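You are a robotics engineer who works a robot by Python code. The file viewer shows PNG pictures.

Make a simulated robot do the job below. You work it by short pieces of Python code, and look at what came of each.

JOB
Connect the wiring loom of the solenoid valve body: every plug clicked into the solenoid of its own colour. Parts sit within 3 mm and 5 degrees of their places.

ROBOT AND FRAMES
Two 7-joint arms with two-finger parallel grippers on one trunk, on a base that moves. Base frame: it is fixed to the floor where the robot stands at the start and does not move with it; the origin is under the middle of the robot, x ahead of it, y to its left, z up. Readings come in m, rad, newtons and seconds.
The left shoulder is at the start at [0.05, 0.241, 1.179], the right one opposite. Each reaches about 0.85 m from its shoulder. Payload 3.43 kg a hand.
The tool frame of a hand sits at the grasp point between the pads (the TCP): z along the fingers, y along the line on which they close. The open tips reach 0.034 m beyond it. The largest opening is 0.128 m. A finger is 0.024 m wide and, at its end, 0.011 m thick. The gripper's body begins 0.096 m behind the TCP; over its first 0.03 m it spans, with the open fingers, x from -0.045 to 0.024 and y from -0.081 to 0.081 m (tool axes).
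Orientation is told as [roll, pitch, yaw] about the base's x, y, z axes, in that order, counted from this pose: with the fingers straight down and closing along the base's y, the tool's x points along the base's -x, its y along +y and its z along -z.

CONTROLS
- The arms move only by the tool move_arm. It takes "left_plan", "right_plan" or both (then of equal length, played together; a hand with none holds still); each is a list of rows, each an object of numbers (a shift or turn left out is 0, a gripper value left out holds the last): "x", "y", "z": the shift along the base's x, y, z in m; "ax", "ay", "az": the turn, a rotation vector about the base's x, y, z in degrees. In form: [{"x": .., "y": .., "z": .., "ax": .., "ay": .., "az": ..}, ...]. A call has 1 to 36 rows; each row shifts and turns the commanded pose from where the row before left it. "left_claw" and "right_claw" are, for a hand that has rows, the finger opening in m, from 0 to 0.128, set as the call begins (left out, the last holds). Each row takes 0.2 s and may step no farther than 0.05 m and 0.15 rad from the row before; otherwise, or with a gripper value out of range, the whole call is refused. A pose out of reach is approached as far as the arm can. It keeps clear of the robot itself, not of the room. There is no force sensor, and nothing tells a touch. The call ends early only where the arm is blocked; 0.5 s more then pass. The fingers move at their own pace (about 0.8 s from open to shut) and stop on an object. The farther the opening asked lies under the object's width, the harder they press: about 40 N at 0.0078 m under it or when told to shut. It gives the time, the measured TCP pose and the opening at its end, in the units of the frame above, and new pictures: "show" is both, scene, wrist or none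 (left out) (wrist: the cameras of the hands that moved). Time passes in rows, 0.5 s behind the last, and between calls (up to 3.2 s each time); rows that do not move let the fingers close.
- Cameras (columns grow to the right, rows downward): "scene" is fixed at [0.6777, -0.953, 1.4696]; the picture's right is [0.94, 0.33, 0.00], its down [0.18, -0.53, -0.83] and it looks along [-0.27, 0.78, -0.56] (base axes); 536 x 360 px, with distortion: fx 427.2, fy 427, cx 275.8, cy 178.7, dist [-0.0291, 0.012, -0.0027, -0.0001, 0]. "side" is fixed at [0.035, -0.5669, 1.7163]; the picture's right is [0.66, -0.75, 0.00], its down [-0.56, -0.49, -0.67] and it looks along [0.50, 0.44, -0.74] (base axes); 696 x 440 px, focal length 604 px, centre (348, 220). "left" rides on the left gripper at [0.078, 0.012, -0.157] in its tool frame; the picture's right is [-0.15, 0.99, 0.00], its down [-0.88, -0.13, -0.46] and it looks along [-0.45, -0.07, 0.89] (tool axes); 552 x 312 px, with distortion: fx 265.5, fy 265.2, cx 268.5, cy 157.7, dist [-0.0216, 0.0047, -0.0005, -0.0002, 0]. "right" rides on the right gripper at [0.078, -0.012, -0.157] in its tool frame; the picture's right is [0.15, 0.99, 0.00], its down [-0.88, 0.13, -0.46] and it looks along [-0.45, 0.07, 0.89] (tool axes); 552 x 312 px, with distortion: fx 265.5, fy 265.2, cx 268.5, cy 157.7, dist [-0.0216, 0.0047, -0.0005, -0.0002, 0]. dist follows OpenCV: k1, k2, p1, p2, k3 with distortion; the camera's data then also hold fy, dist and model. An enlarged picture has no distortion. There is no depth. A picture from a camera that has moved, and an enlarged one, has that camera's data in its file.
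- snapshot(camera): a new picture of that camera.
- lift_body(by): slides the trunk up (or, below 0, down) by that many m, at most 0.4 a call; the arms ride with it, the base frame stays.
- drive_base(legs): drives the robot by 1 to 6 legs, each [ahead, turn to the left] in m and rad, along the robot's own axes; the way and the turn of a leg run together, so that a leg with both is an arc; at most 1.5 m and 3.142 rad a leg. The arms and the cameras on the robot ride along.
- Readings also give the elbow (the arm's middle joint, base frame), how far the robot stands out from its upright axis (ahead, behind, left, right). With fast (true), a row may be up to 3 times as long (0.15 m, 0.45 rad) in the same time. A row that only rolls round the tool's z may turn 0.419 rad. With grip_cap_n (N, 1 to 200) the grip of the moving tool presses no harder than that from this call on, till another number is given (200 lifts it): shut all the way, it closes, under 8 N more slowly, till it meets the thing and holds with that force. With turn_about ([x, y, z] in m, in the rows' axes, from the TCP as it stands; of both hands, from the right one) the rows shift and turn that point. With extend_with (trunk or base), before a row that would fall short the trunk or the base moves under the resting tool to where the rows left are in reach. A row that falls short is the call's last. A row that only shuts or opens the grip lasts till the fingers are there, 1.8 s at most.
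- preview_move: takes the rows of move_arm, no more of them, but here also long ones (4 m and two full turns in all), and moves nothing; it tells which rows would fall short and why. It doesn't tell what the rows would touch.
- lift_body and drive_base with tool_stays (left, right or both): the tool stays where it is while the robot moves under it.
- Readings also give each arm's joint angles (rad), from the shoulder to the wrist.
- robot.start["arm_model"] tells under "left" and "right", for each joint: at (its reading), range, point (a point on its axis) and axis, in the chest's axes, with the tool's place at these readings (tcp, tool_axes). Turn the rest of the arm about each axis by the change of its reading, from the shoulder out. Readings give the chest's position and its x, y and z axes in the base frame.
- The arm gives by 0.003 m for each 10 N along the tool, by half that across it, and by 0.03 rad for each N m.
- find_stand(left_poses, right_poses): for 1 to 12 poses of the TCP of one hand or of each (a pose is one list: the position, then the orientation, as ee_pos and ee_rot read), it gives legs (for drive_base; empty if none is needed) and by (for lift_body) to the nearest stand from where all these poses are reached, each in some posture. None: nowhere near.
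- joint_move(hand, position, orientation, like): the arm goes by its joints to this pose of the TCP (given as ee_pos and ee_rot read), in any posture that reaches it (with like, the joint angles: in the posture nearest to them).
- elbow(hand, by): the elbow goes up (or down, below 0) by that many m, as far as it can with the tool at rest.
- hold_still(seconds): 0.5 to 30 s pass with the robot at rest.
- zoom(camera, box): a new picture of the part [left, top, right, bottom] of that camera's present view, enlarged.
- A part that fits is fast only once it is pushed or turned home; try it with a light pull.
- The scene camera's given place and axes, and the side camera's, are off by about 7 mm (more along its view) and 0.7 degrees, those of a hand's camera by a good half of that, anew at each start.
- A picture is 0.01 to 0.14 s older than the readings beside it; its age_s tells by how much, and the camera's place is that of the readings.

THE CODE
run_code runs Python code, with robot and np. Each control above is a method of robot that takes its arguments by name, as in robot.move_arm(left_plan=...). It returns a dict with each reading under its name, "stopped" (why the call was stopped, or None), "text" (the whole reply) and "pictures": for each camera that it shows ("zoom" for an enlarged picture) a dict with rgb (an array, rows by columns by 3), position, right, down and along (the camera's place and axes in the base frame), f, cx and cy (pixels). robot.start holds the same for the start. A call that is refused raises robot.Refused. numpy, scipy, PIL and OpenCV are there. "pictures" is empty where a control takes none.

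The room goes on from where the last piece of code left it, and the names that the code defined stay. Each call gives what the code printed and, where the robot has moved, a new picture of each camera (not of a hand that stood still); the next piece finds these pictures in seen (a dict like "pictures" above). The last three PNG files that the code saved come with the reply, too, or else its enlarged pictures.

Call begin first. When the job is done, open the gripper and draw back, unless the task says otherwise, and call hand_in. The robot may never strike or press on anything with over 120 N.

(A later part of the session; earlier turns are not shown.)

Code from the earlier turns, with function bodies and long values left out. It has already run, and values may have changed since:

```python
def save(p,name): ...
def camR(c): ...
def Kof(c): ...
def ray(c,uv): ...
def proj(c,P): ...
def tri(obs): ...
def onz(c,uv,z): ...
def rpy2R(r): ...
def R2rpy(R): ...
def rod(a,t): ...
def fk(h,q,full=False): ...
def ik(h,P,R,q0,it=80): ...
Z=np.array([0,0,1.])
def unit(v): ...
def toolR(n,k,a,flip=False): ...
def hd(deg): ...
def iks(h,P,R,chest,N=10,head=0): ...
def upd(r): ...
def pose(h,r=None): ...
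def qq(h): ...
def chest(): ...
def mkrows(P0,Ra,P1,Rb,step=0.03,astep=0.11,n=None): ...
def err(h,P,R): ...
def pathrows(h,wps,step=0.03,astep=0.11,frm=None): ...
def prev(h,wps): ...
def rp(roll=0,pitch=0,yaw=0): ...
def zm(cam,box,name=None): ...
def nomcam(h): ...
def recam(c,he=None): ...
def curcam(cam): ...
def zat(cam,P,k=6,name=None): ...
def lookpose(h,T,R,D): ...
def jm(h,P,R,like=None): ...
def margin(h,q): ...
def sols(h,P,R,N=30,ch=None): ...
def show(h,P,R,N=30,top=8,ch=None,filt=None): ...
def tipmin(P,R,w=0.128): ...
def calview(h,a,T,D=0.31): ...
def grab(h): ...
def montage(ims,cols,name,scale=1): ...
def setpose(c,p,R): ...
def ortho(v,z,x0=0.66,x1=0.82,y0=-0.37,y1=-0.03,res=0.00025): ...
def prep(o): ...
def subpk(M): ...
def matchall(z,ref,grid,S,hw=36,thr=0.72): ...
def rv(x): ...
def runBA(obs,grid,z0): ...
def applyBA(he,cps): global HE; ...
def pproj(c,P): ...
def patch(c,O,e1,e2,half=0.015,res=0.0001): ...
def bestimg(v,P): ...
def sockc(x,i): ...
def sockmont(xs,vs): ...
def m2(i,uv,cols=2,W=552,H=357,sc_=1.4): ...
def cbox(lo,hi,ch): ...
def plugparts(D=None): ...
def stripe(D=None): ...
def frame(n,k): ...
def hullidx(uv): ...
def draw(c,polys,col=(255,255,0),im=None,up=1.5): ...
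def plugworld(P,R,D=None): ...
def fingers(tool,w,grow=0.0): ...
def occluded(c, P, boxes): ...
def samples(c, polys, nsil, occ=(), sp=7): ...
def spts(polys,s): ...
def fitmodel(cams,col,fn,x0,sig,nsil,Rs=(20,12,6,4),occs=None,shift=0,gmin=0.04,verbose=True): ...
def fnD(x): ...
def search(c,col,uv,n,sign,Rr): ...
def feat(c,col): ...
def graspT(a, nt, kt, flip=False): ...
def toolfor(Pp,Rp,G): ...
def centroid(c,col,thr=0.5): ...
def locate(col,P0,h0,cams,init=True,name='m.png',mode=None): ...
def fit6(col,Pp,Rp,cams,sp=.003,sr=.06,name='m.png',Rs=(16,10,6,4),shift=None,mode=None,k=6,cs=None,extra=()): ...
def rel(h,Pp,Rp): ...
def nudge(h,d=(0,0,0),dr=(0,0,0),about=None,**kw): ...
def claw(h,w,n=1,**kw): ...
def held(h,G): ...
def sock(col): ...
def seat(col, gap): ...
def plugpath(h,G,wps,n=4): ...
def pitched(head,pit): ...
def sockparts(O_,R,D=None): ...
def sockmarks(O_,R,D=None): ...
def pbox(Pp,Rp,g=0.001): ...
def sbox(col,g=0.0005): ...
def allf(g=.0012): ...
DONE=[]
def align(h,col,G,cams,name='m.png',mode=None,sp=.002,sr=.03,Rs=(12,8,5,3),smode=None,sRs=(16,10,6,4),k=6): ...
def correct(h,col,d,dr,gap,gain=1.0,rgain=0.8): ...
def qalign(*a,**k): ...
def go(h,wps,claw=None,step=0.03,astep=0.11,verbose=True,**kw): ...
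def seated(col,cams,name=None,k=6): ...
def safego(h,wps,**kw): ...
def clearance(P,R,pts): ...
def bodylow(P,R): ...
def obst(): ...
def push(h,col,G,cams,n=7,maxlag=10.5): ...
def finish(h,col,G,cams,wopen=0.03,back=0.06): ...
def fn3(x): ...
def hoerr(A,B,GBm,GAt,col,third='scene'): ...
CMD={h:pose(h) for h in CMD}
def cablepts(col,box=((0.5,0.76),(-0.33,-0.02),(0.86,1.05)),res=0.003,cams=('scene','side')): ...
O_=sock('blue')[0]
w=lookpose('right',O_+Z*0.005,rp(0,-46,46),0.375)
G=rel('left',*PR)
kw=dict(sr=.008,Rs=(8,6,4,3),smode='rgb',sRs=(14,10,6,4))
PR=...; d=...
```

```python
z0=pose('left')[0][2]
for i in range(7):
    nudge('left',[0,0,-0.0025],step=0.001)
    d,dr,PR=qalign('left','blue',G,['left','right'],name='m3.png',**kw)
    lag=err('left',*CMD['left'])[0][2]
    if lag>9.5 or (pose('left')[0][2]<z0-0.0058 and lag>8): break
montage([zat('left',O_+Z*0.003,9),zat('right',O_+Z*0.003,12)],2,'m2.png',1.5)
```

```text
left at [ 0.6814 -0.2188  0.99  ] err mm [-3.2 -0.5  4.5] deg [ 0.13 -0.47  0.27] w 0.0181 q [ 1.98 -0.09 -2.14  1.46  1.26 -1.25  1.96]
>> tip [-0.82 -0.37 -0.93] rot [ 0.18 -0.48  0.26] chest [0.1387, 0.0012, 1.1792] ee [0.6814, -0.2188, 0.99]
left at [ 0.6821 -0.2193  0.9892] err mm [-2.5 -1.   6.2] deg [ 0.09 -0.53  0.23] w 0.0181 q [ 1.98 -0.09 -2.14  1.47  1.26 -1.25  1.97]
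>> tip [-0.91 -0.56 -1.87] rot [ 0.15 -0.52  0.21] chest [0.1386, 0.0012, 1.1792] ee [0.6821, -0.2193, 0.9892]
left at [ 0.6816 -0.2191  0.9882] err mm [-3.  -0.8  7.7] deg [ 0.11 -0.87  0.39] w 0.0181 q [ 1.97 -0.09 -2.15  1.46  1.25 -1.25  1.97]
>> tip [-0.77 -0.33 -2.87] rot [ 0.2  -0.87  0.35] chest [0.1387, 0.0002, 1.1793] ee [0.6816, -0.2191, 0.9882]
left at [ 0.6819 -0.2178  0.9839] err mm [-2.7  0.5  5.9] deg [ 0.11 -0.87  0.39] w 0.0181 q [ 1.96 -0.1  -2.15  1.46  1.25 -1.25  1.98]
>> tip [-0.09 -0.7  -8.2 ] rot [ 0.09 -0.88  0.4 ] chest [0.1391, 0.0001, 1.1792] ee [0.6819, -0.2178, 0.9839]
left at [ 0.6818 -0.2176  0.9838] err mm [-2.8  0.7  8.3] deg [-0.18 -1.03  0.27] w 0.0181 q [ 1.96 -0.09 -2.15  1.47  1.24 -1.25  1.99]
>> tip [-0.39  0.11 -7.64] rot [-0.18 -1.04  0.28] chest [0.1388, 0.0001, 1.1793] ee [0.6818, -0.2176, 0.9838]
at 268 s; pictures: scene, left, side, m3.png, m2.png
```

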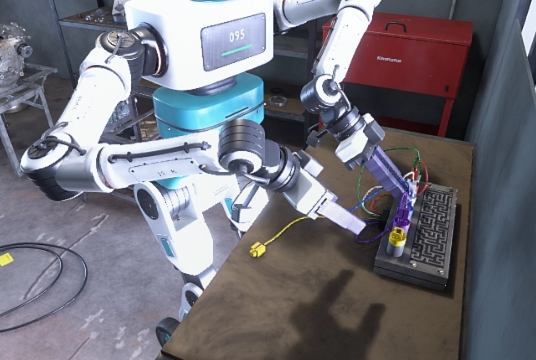

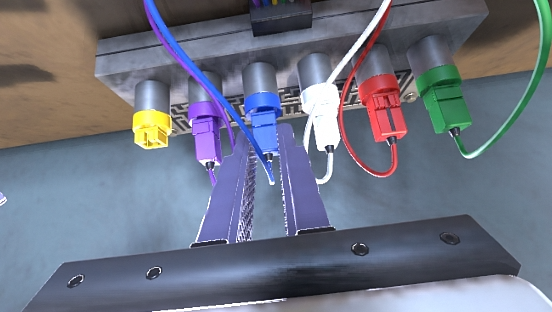

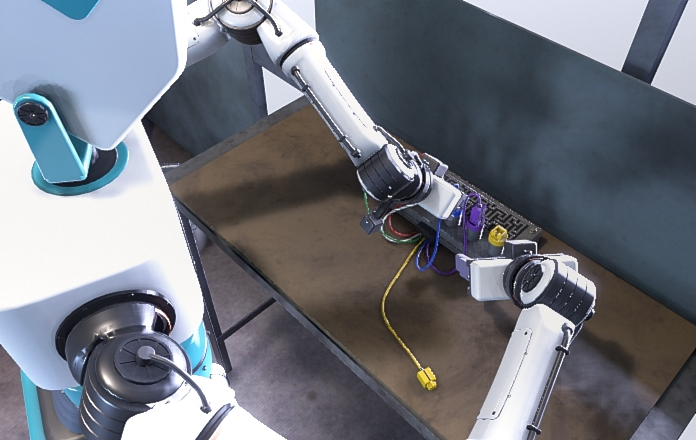

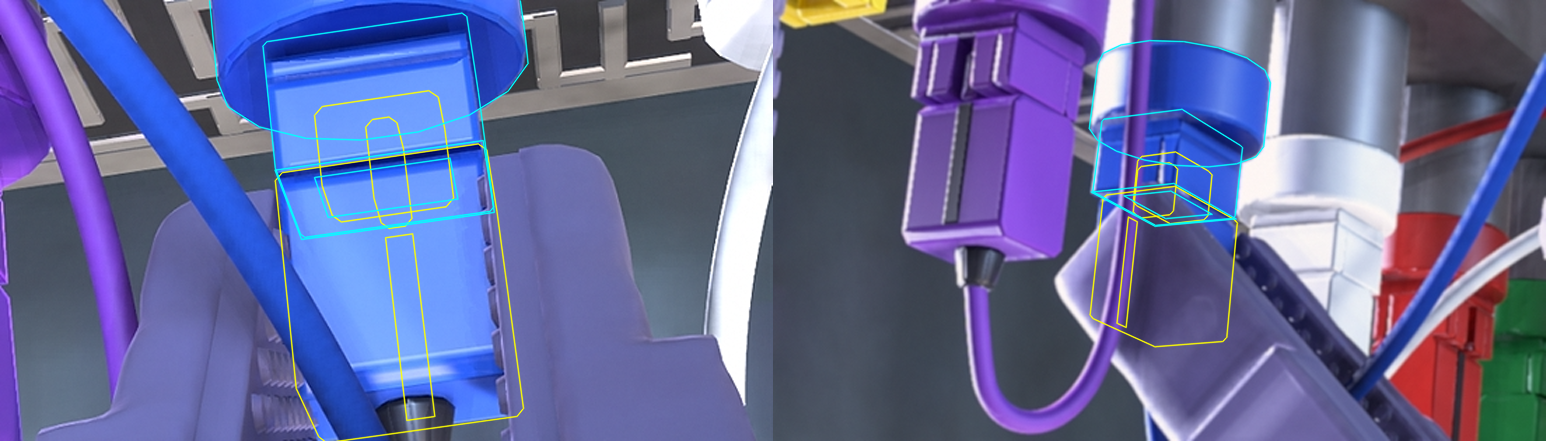

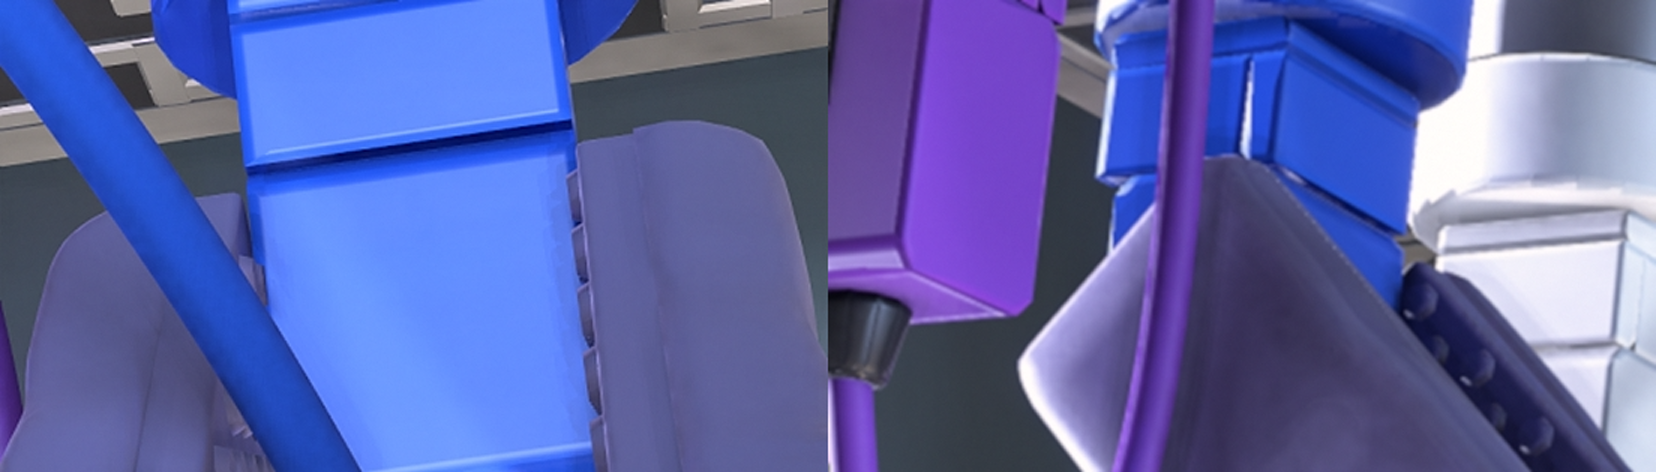

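```python
e=err('left',*CMD['left'])[0]/1000
nudge('left',[0.5*e[0],0.5*e[1],e[2]+0.0025],step=0.002)
d,dr,PR=qalign('left','blue',G,['left','right'],name='m3.png',**kw)
zp=pose('left')[0][2]
nudge('left',[0,0,-0.0025],step=0.002)
if zp<0.9858:
    claw('left',0.028,4)
    p,R=CMD['left'];safego('left',(p-0.11*R[:,2],R),step=0.01);DONE.append('blue')
    cc,pl_=seated('blue',['left','right']);montage(cc+[zat('left',[0.68,-0.2,0.95],1.6),zat('right',[0.66,-0.22,0.94],2)],2,'m.png',1.4)
```

```text
left at [ 0.6824 -0.2176  0.9842] err mm [-0.8  0.4 -2.1] deg [ 0.07 -0.12  0.02] w 0.0181 q [ 1.97 -0.08 -2.14  1.47  1.25 -1.25  1.97]
>> tip [-0.21 -0.36 -7.68] rot [ 0.09 -0.13  0.02] chest [0.1412, -0.0013, 1.1792] ee [0.6824, -0.2176, 0.9842]
left at [ 0.6824 -0.2177  0.9842] err mm [-0.8  0.3  0.4] deg [ 0.15 -0.13  0.1 ] w 0.0181 q [ 1.97 -0.09 -2.14  1.47  1.25 -1.25  1.96]
left width 0.0278
every row is in reach
left at [ 0.6057 -0.2134  1.0625] err mm [-0.1 -0.5  0.6] deg [ 0.15 -0.13  0.21] w 0.0278 q [ 2.16 -0.09 -1.98  1.65  1.42 -1.41  2.02]
blue offset from flush mm [-0.52 -0.06 -0.07] deg [ 0.27 -0.19  0.08]
at 275 s; pictures: scene, left, side, m3.png, m.png
```

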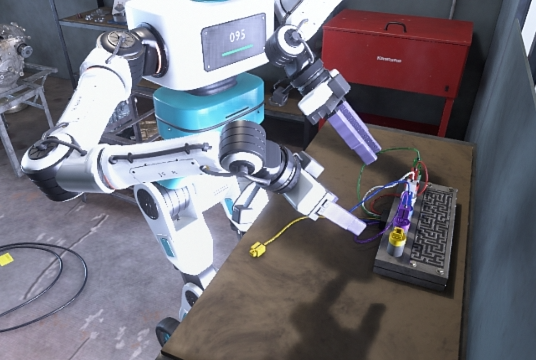

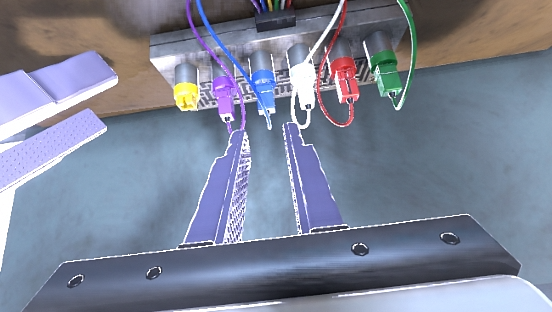

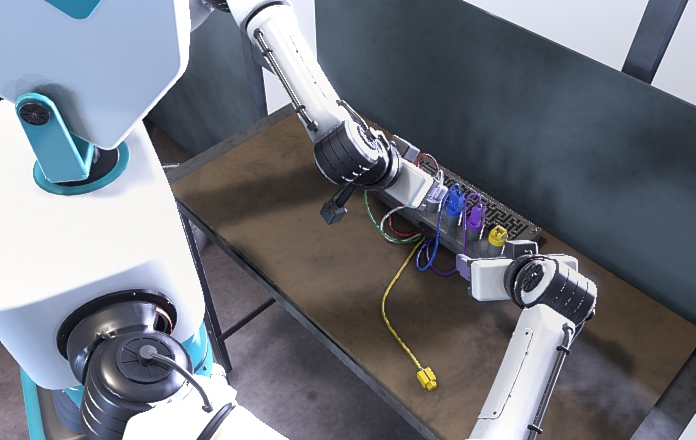

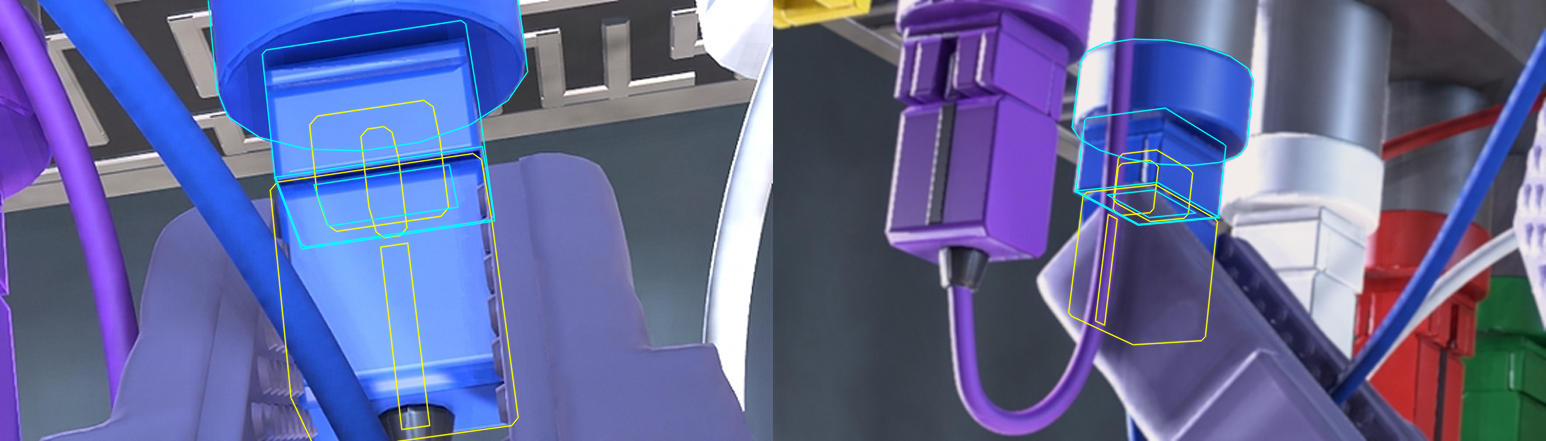

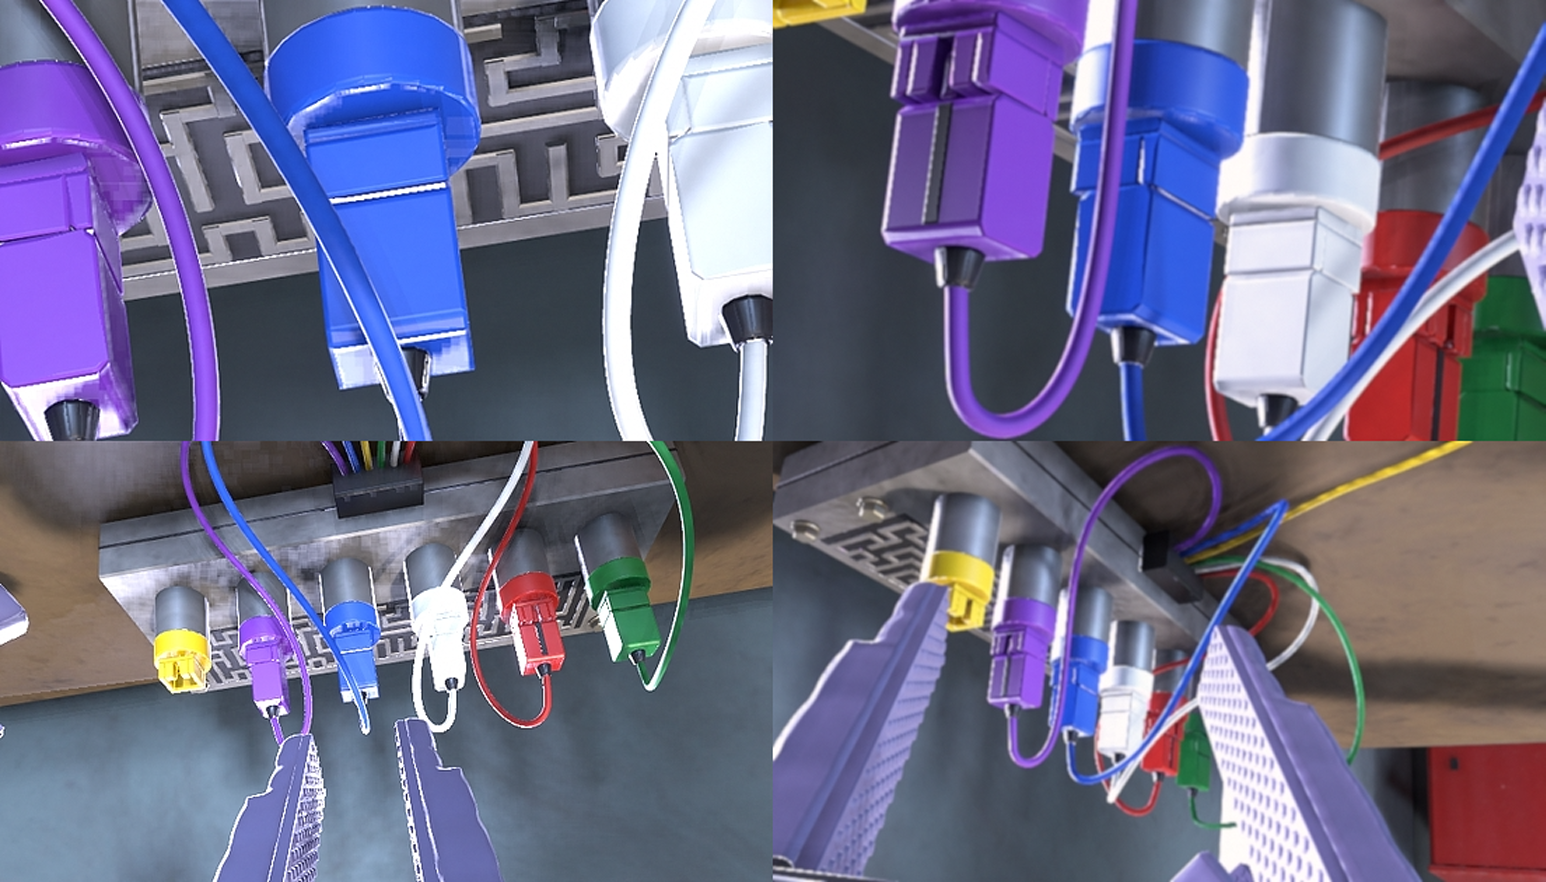

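```python
safego('left',[([0.57,-0.1,1.1],rp(0,-40,-20)),([0.58,0.08,1.11],rp(0,-30,-35))])
Py,Ry=np.array([0.44,-0.366,0.8683]),frame(hd(-121),Z)
for h in['right','left']:
    for a in[45,58]:
        Gt=graspT(a,0.3,2.2);print(h,a,'pick');show(h,*toolfor(Py,Ry,Gt),14,3);print('  ins');show(h,*toolfor(*seat('yellow',0),Gt),10,2)
```

```text
every row is in reach
left at [0.5792 0.0795 1.1094] err mm [-0.8 -0.5 -0.6] deg [ 0.07 -0.5   0.02] w 0.0278 q [ 2.46  1.24 -1.93  2.42  1.7  -1.38  0.94]
right 45 pick
   [ 1.61  0.26 -1.99  1.59  1.53 -1.94 -0.09] m 0.06 elb [ 0.36 -0.41  1.18]
   [ 1.6   0.27 -1.98  1.59  1.52 -1.95 -0.09] m 0.06 elb [ 0.36 -0.41  1.18]
   [ 1.6   0.27 -1.98  1.59  1.52 -1.95 -0.09] m 0.05 elb [ 0.36 -0.41  1.18]
  ins
   [ 1.25  0.6  -1.22  1.79  0.78 -1.23  0.84] m 0.73 elb [ 0.28 -0.48  1.1 ]
   [ 1.26  0.6  -1.23  1.79  0.78 -1.23  0.85] m 0.73 elb [ 0.28 -0.49  1.1 ]
right 58 pick
   [ 1.66  0.44 -1.93  1.75  1.53 -1.8  -0.12] m 0.21 elb [ 0.32 -0.46  1.2 ]
   [ 1.49  0.48 -1.72  1.75  1.4  -1.96 -0.13] m 0.05 elb [ 0.32 -0.46  1.15]
  ins
   [ 1.03  0.65 -1.13  1.93  0.43 -1.11  0.92] m 0.59 elb [ 0.24 -0.49  1.05]
   [ 0.72  0.45 -0.72  1.93  0.34 -1.24  0.58] m 0.59 elb [ 0.24 -0.43  0.97]
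left 45 pick
   [ 1.34  0.06 -1.64  1.36 -1.36  0.75 -0.63] m 0.46 elb [0.56 0.09 1.1 ]
   [ 1.08  0.04 -1.29  1.36 -1.69  1.02 -0.61] m 0.44 elb [0.53 0.1  1.04]
   [ 1.53  0.02 -1.9   1.36  2.14 -0.56  2.39] m 0.42 elb [0.56 0.08 1.16]
  ins
   [ 1.59 -0.29 -1.68  0.98 -2.27  1.51 -1.51] m 0.11 elb [ 0.51 -0.    1.18]
   [ 1.82 -0.35 -2.04  0.98  1.28 -1.31  1.74] m 0.05 elb [ 0.49 -0.01  1.24]
left 58 pick
   [ 1.48 -0.08 -1.72  1.27  1.78 -0.9   2.67] m 0.32 elb [0.54 0.05 1.15]
   [ 1.39 -0.07 -1.6   1.27  1.64 -0.99  2.68] m 0.32 elb [0.54 0.05 1.12]
   [ 1.64 -0.12 -1.92  1.27  2.04 -0.75  2.59] m 0.28 elb [0.54 0.04 1.19]
  ins
   [ 1.45 -0.29 -1.64  1.08  0.48 -1.62  1.71] m 0.11 elb [ 0.5  -0.    1.14]
   [ 1.47 -0.29 -1.67  1.08  0.51 -1.61  1.73] m 0.11 elb [ 0.5  -0.    1.14]
at 278 s; pictures: scene, left, side
```

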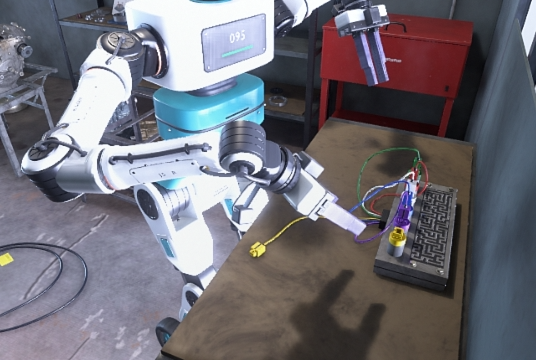

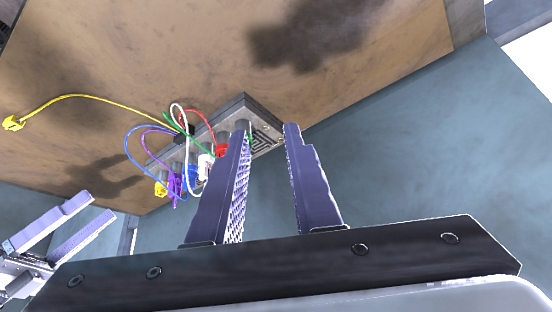

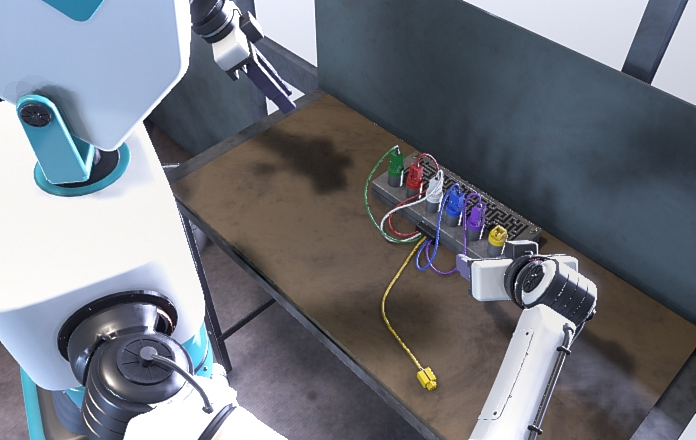

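```python
G56=graspT(56,-0.4,1.4)
P,R=toolfor(Py,Ry,G56)
wps=[([0.53,-0.39,1.03],rp(0,-20,52)),([0.48,-0.37,0.99],rp(0,10,58)),(P+[0,0,0.04],R)]
t=prev('right',wps+[(P,R)])
if 'every row' in t['text']:
    go('right',wps,claw=0.042,step=0.02,astep=0.08)
    Py,Ry=locate('yellow',Py,-121,['right','left','scene'],init=False)
```

```text
every row is in reach
right at [ 0.4506 -0.3493  0.9361] err mm [ 0.6  0.1 -1.8] deg [ 0.09 -0.11 -0.01] w 0.0419 q [ 1.7   0.43 -1.88  1.74  1.57 -1.89 -0.13]
fit [(99, 0.69), (57, 0.51), (43, 0.54)] shifts [-0.   0.  -1.6 -1.6 -1.5  0.2]
yellow [   0.4408   -0.3642    0.8691 -110.917 ]
at 282 s; pictures: scene, right, side, m.png
```

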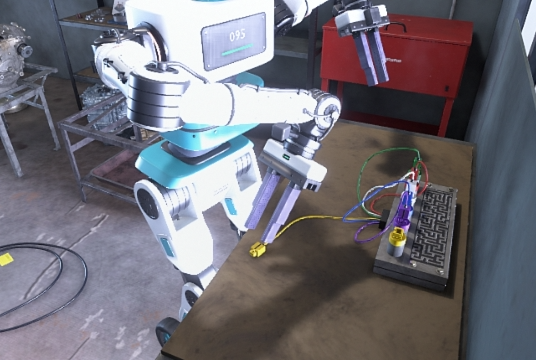

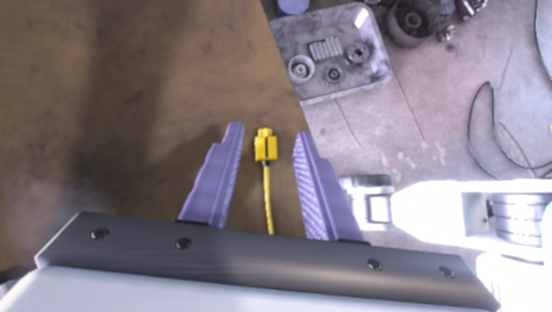

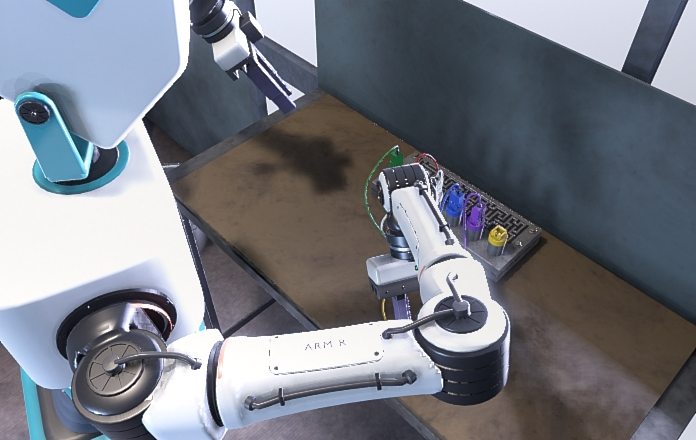

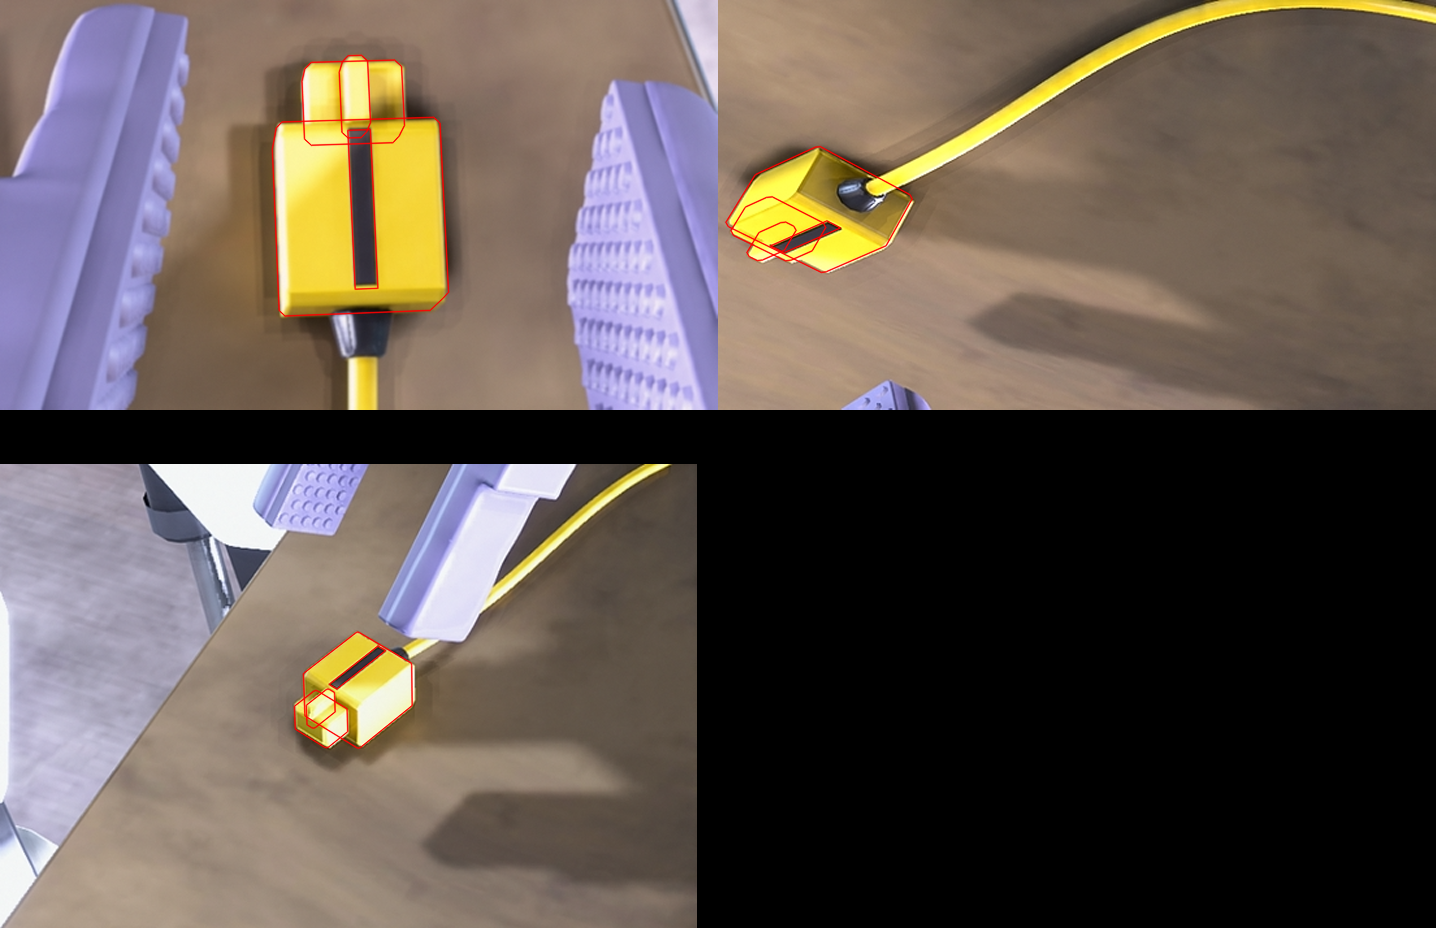

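```python
P,R=toolfor(Py,Ry,G56)
safego('right',[(P+[0,0,0.03],R),(P+[0,0,0.008],R)],step=0.012)
Py,Ry=fit6('yellow',Py,Ry,['right','scene'],sp=[.002,.002,.0006],sr=[.002,.002,.03],shift=[0,.002]);print(Py);Gm=rel('right',Py,Ry)
tip=(Gm[0]+0.034*Gm[1][:,2])*1000;mv=np.array([-0.4,0,1.5])-tip;print(mv)
assert np.abs(mv[:2]).max()<4 and -10<mv[2]<-4
nudge('right',Ry@mv/1000,claw=0.028,step=0.004)
claw('right',0.0,4)
Py,Ry=fit6('yellow',Py,Ry,['right','scene'],sp=[.002,.002,.0006],sr=[.005,.005,.02],shift=[0,.002],name='m2.png');G=rel('right',Py,Ry)
wps=plugpath('right',G,[(Py+[0.012,0.012,0.03],pitched(-111,3)),([0.53,-0.36,0.97],pitched(-125,35)),([0.62,-0.37,1.02],pitched(-160,75))])
wps2=[toolfor(np.array([0.69,-0.35,1.01]),pitched(-180,90),G),toolfor(*seat('yellow',0.03),G)]
t=prev('right',wps+wps2+[toolfor(*seat('yellow',-0.008),G)])
```

```text
every row is in reach
right at [ 0.4504 -0.3476  0.9047] err mm [ 2.7 -1.6 -2. ] deg [ 0.22  0.02 -0.16] w 0.0419 q [ 1.75  0.39 -2.04  1.82  1.53 -1.73 -0.19]
fit [(122, 0.61), (41, 0.89)] shifts [ 0.   0.  -0.8  1.1]
yellow dp [ 1.35 -1.3   0.36] dr [ 0.01 -0.   -0.45]
[ 0.4422 -0.3655  0.8695]
right tip in plug frame (n,s,k) mm [-0.74  1.2   6.99] a 56.19 y axis [ 0.005 -1.     0.002]
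[ 0.3412 -1.1994 -5.4927]
right at [ 0.448  -0.3472  0.8989] err mm [ 1.5 -1.3 -2.3] deg [ 0.18 -0.07 -0.1 ] w 0.0274 q [ 1.74  0.39 -2.04  1.82  1.52 -1.72 -0.18]
right width 0.0178
fit [(78, 0.5), (25, 0.52)] shifts [-0.   0.  -2.1  0.8]
yellow dp [-1.62 -0.11 -0.09] dr [ 0.   -0.    0.22]
right tip in plug frame (n,s,k) mm [-0.8   0.3   1.28] a 56.19 y axis [ 0.002 -1.     0.   ]
every row is in reach
at 286 s; pictures: scene, right, side, m.png, m2.png
```

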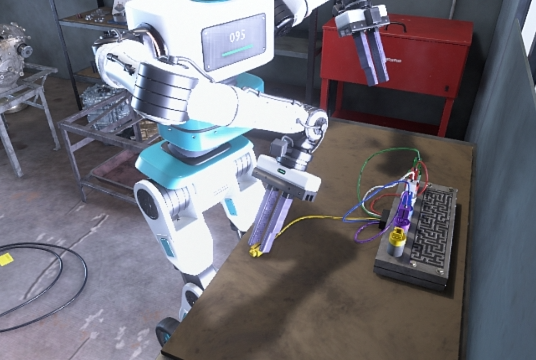

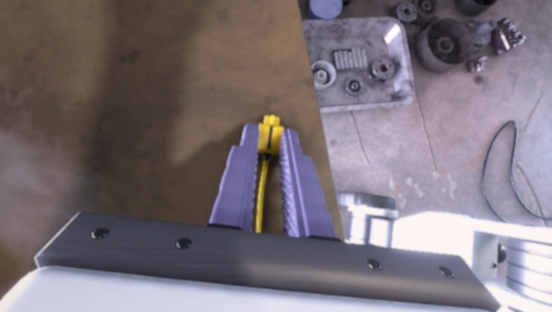

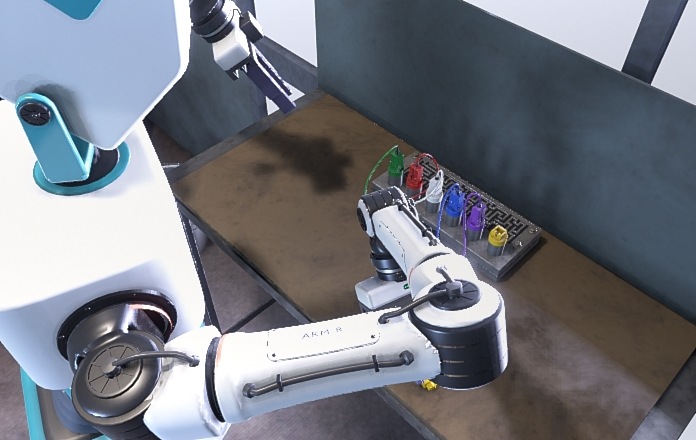

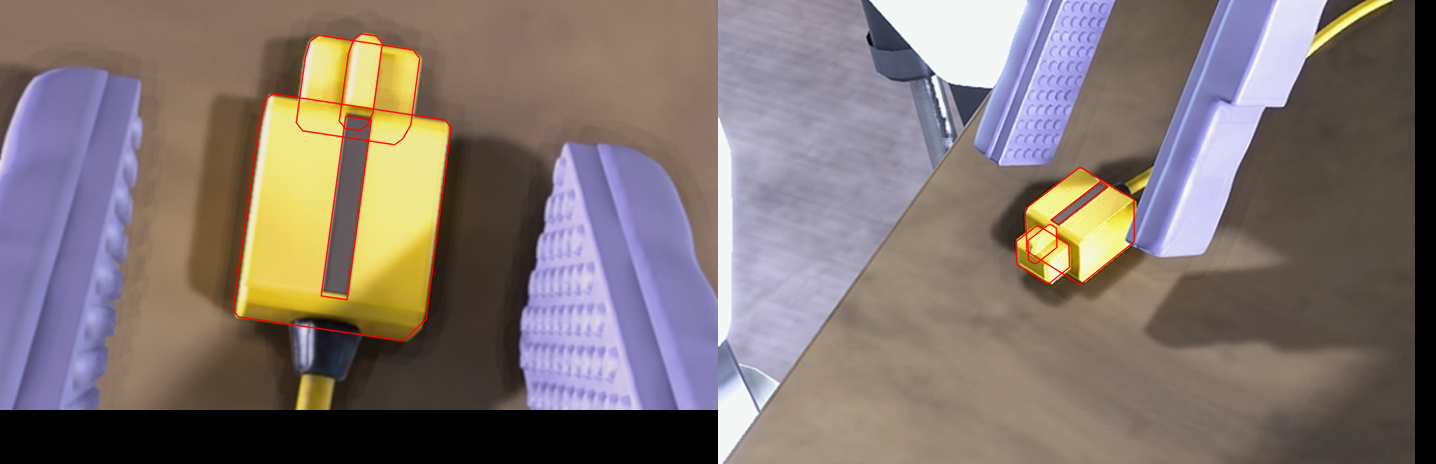

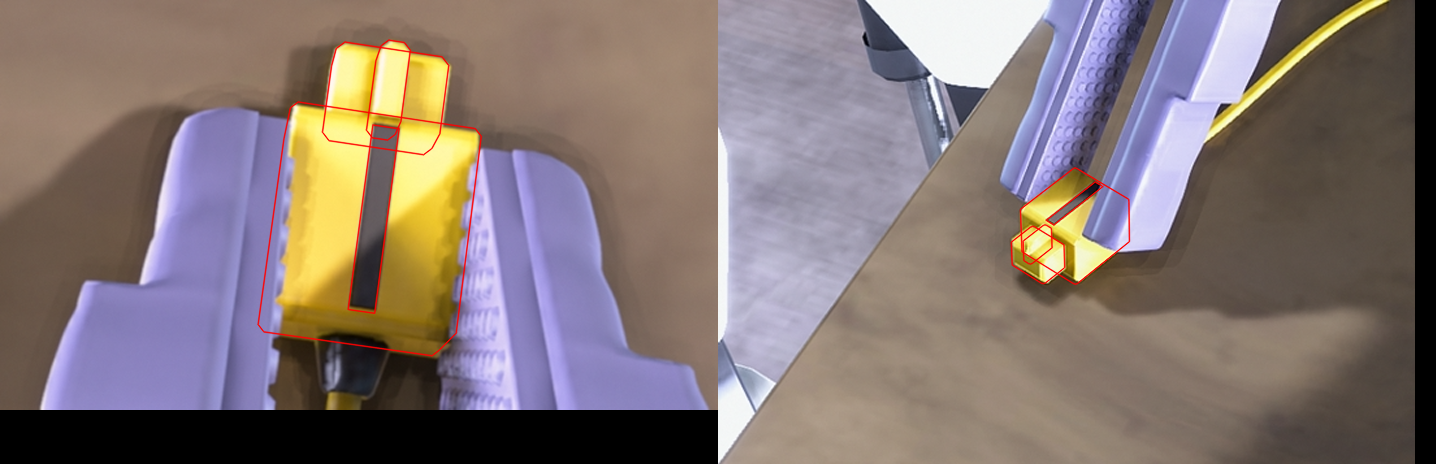

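```python
go('right',wps,step=0.014,astep=0.06)
montage([zat('scene',[0.64,-0.29,0.95],2.8),zat('left',[0.64,-0.29,0.95],2.5)],2,'m.png',1.6)
```

```text
right at [ 0.5975 -0.3783  1.046 ] err mm [-0.6 -0.  -0.7] deg [ 0.42 -0.16  0.09] w 0.0178 q [ 1.73  1.01 -1.64  1.83  1.59 -0.89  0.12]
at 292 s; pictures: scene, right, side, m.png
```

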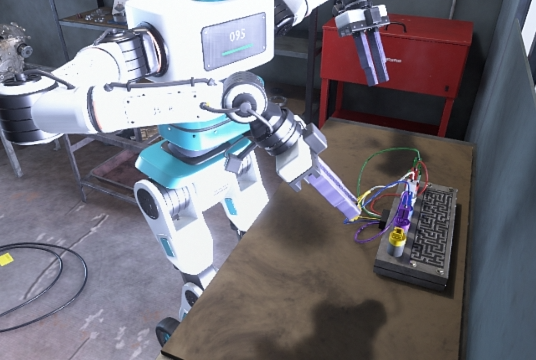

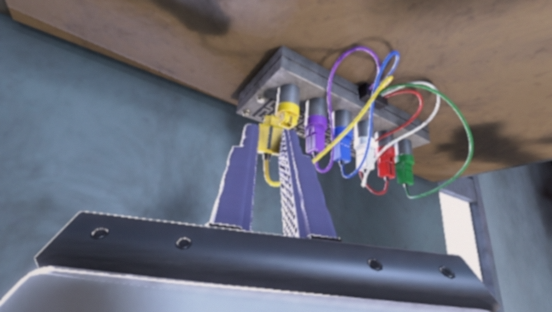

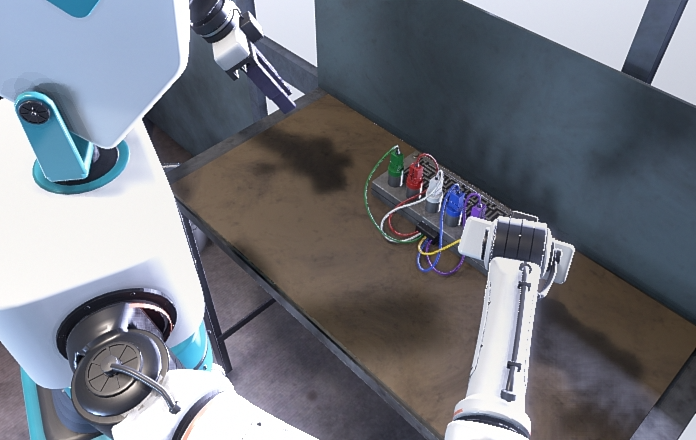

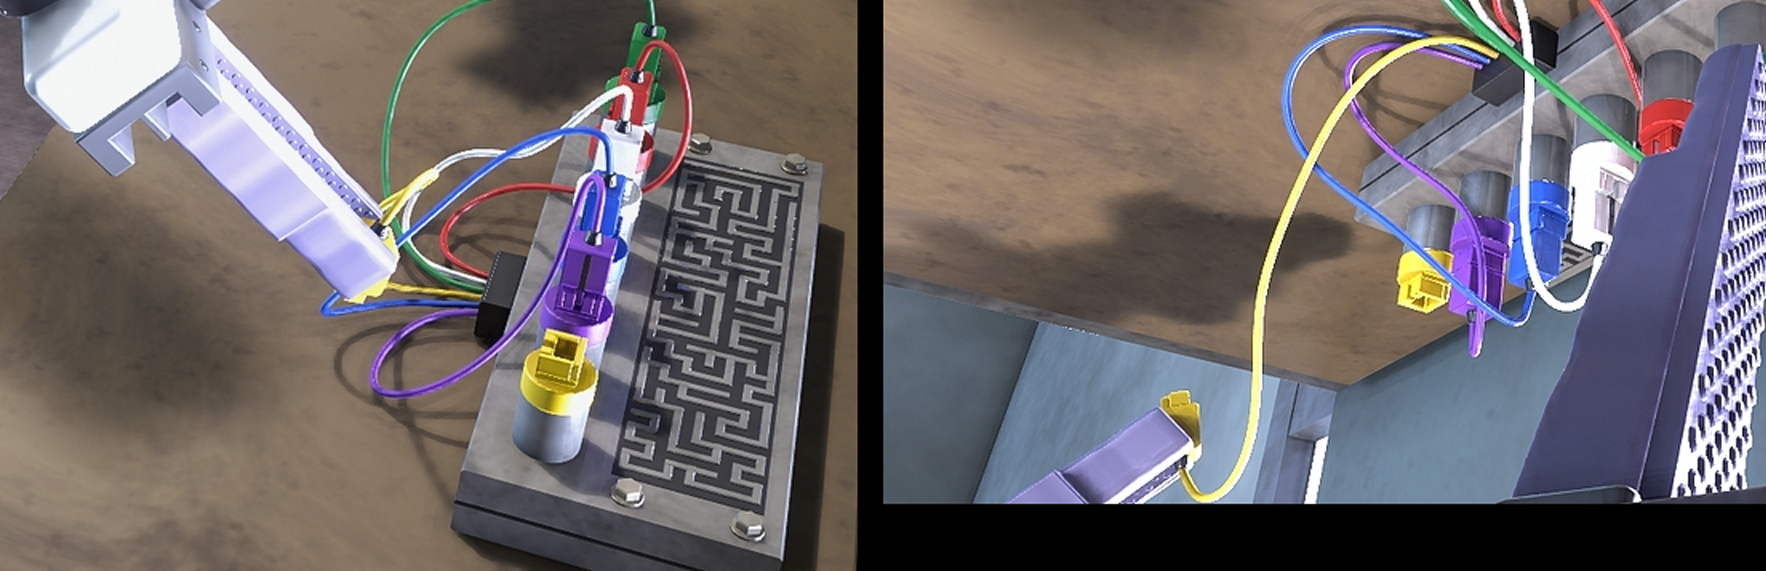

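```python
O_=sock('yellow')[0]
safego('right',plugpath('right',G,[([0.66,-0.325,1.015],pitched(-178,88)),seat('yellow',0.028)]),step=0.01,astep=0.06)
montage([zat('scene',O_+Z*0.015,4.5),zat('right',O_+Z*0.02,2.8)],2,'m.png',1.6)
```

```text
every row is in reach
right at [ 0.6717 -0.3108  1.0165] err mm [0.9 0.5 0.5] deg [ 0.04  0.04 -0.27] w 0.0178 q [ 1.57  0.7  -1.67  1.92  0.63 -0.98  1.24]
at 295 s; pictures: scene, right, side, m.png
```

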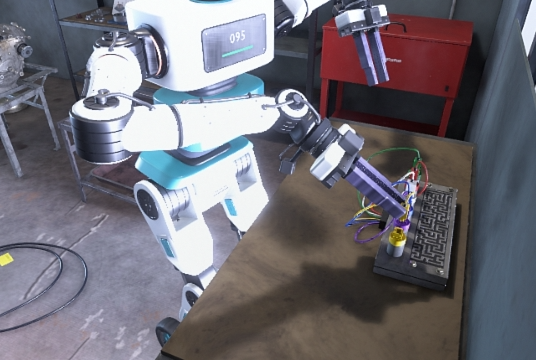

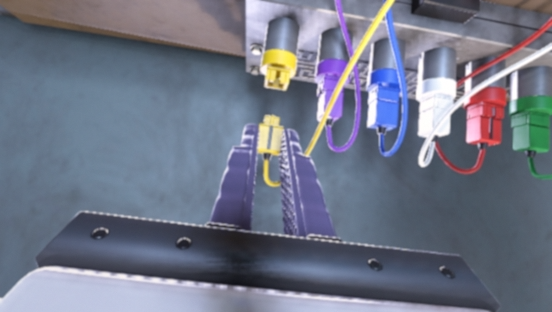

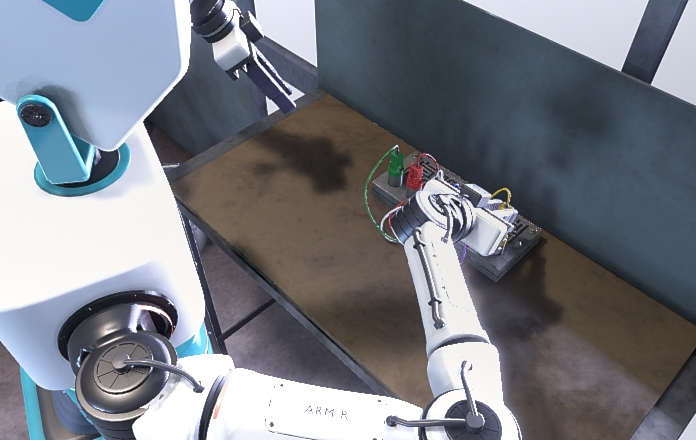

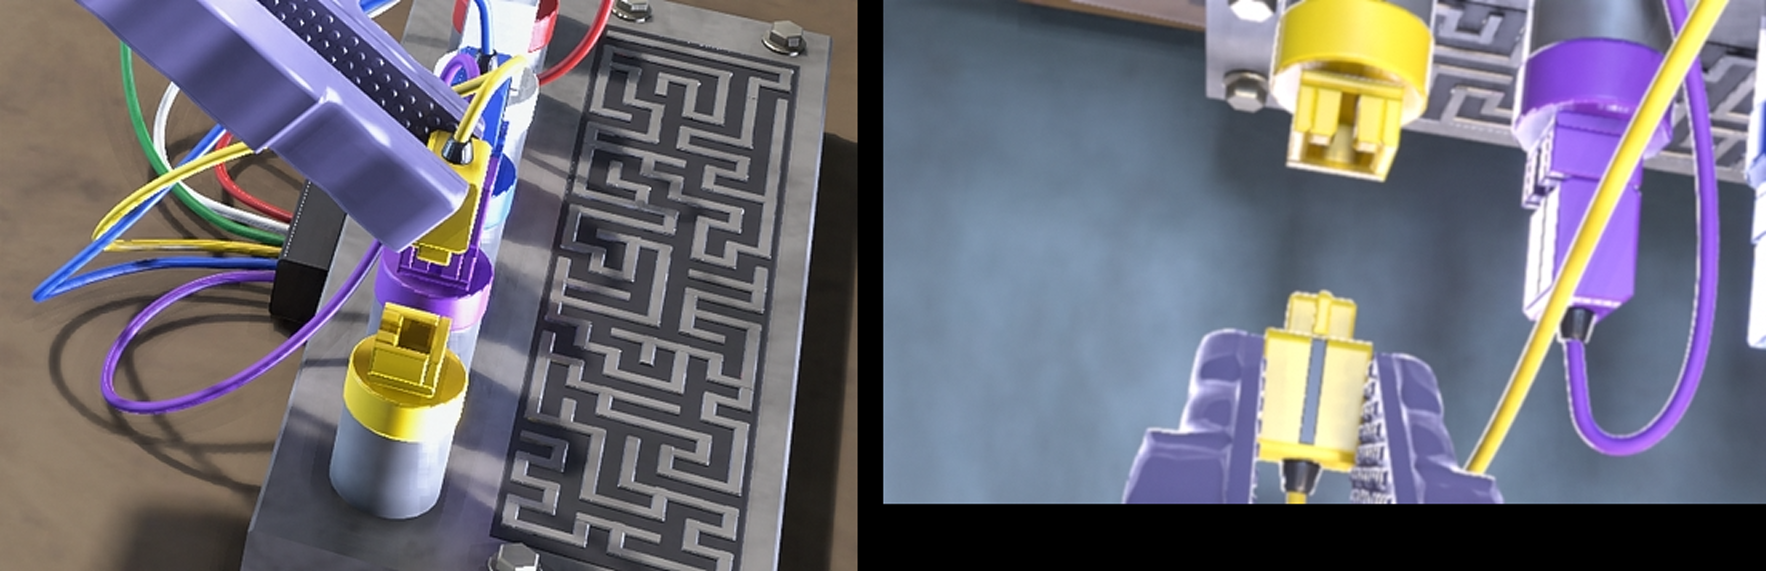

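```python
go('right',plugpath('right',G,[seat('yellow',0.006)]),step=0.006)
d,dr,PR=align('right','yellow',G,['right','scene'],sr=.01,Rs=(14,10,6,3))
montage([zat('right',O_+Z*0.003,9),zat('scene',O_+Z*0.003,14)],2,'m2.png',1.5)
```

```text
right at [ 0.6696 -0.3102  0.9935] err mm [-1.2  1.1 -0.5] deg [ 0.04  0.04 -0.27] w 0.0178 q [ 1.52  0.7  -1.68  1.91  0.56 -0.96  1.27]
fit [(47, 0.93)] shifts [ 0.5 -1. ]
fit [(38, 0.52)] shifts [-0.3 -0.4]
fit [(48, 0.56), (21, 0.45)] shifts [ 0.  0. -0.  0.]
fit dp [0.61 0.05 0.41] dr [0.31 0.2  0.09]
>> tip - socket (xyz mm) [-0.84  1.5   4.81] rot err deg [ 0.35  0.24 -0.17]
at 297 s; pictures: scene, right, side, m.png, m2.png
```

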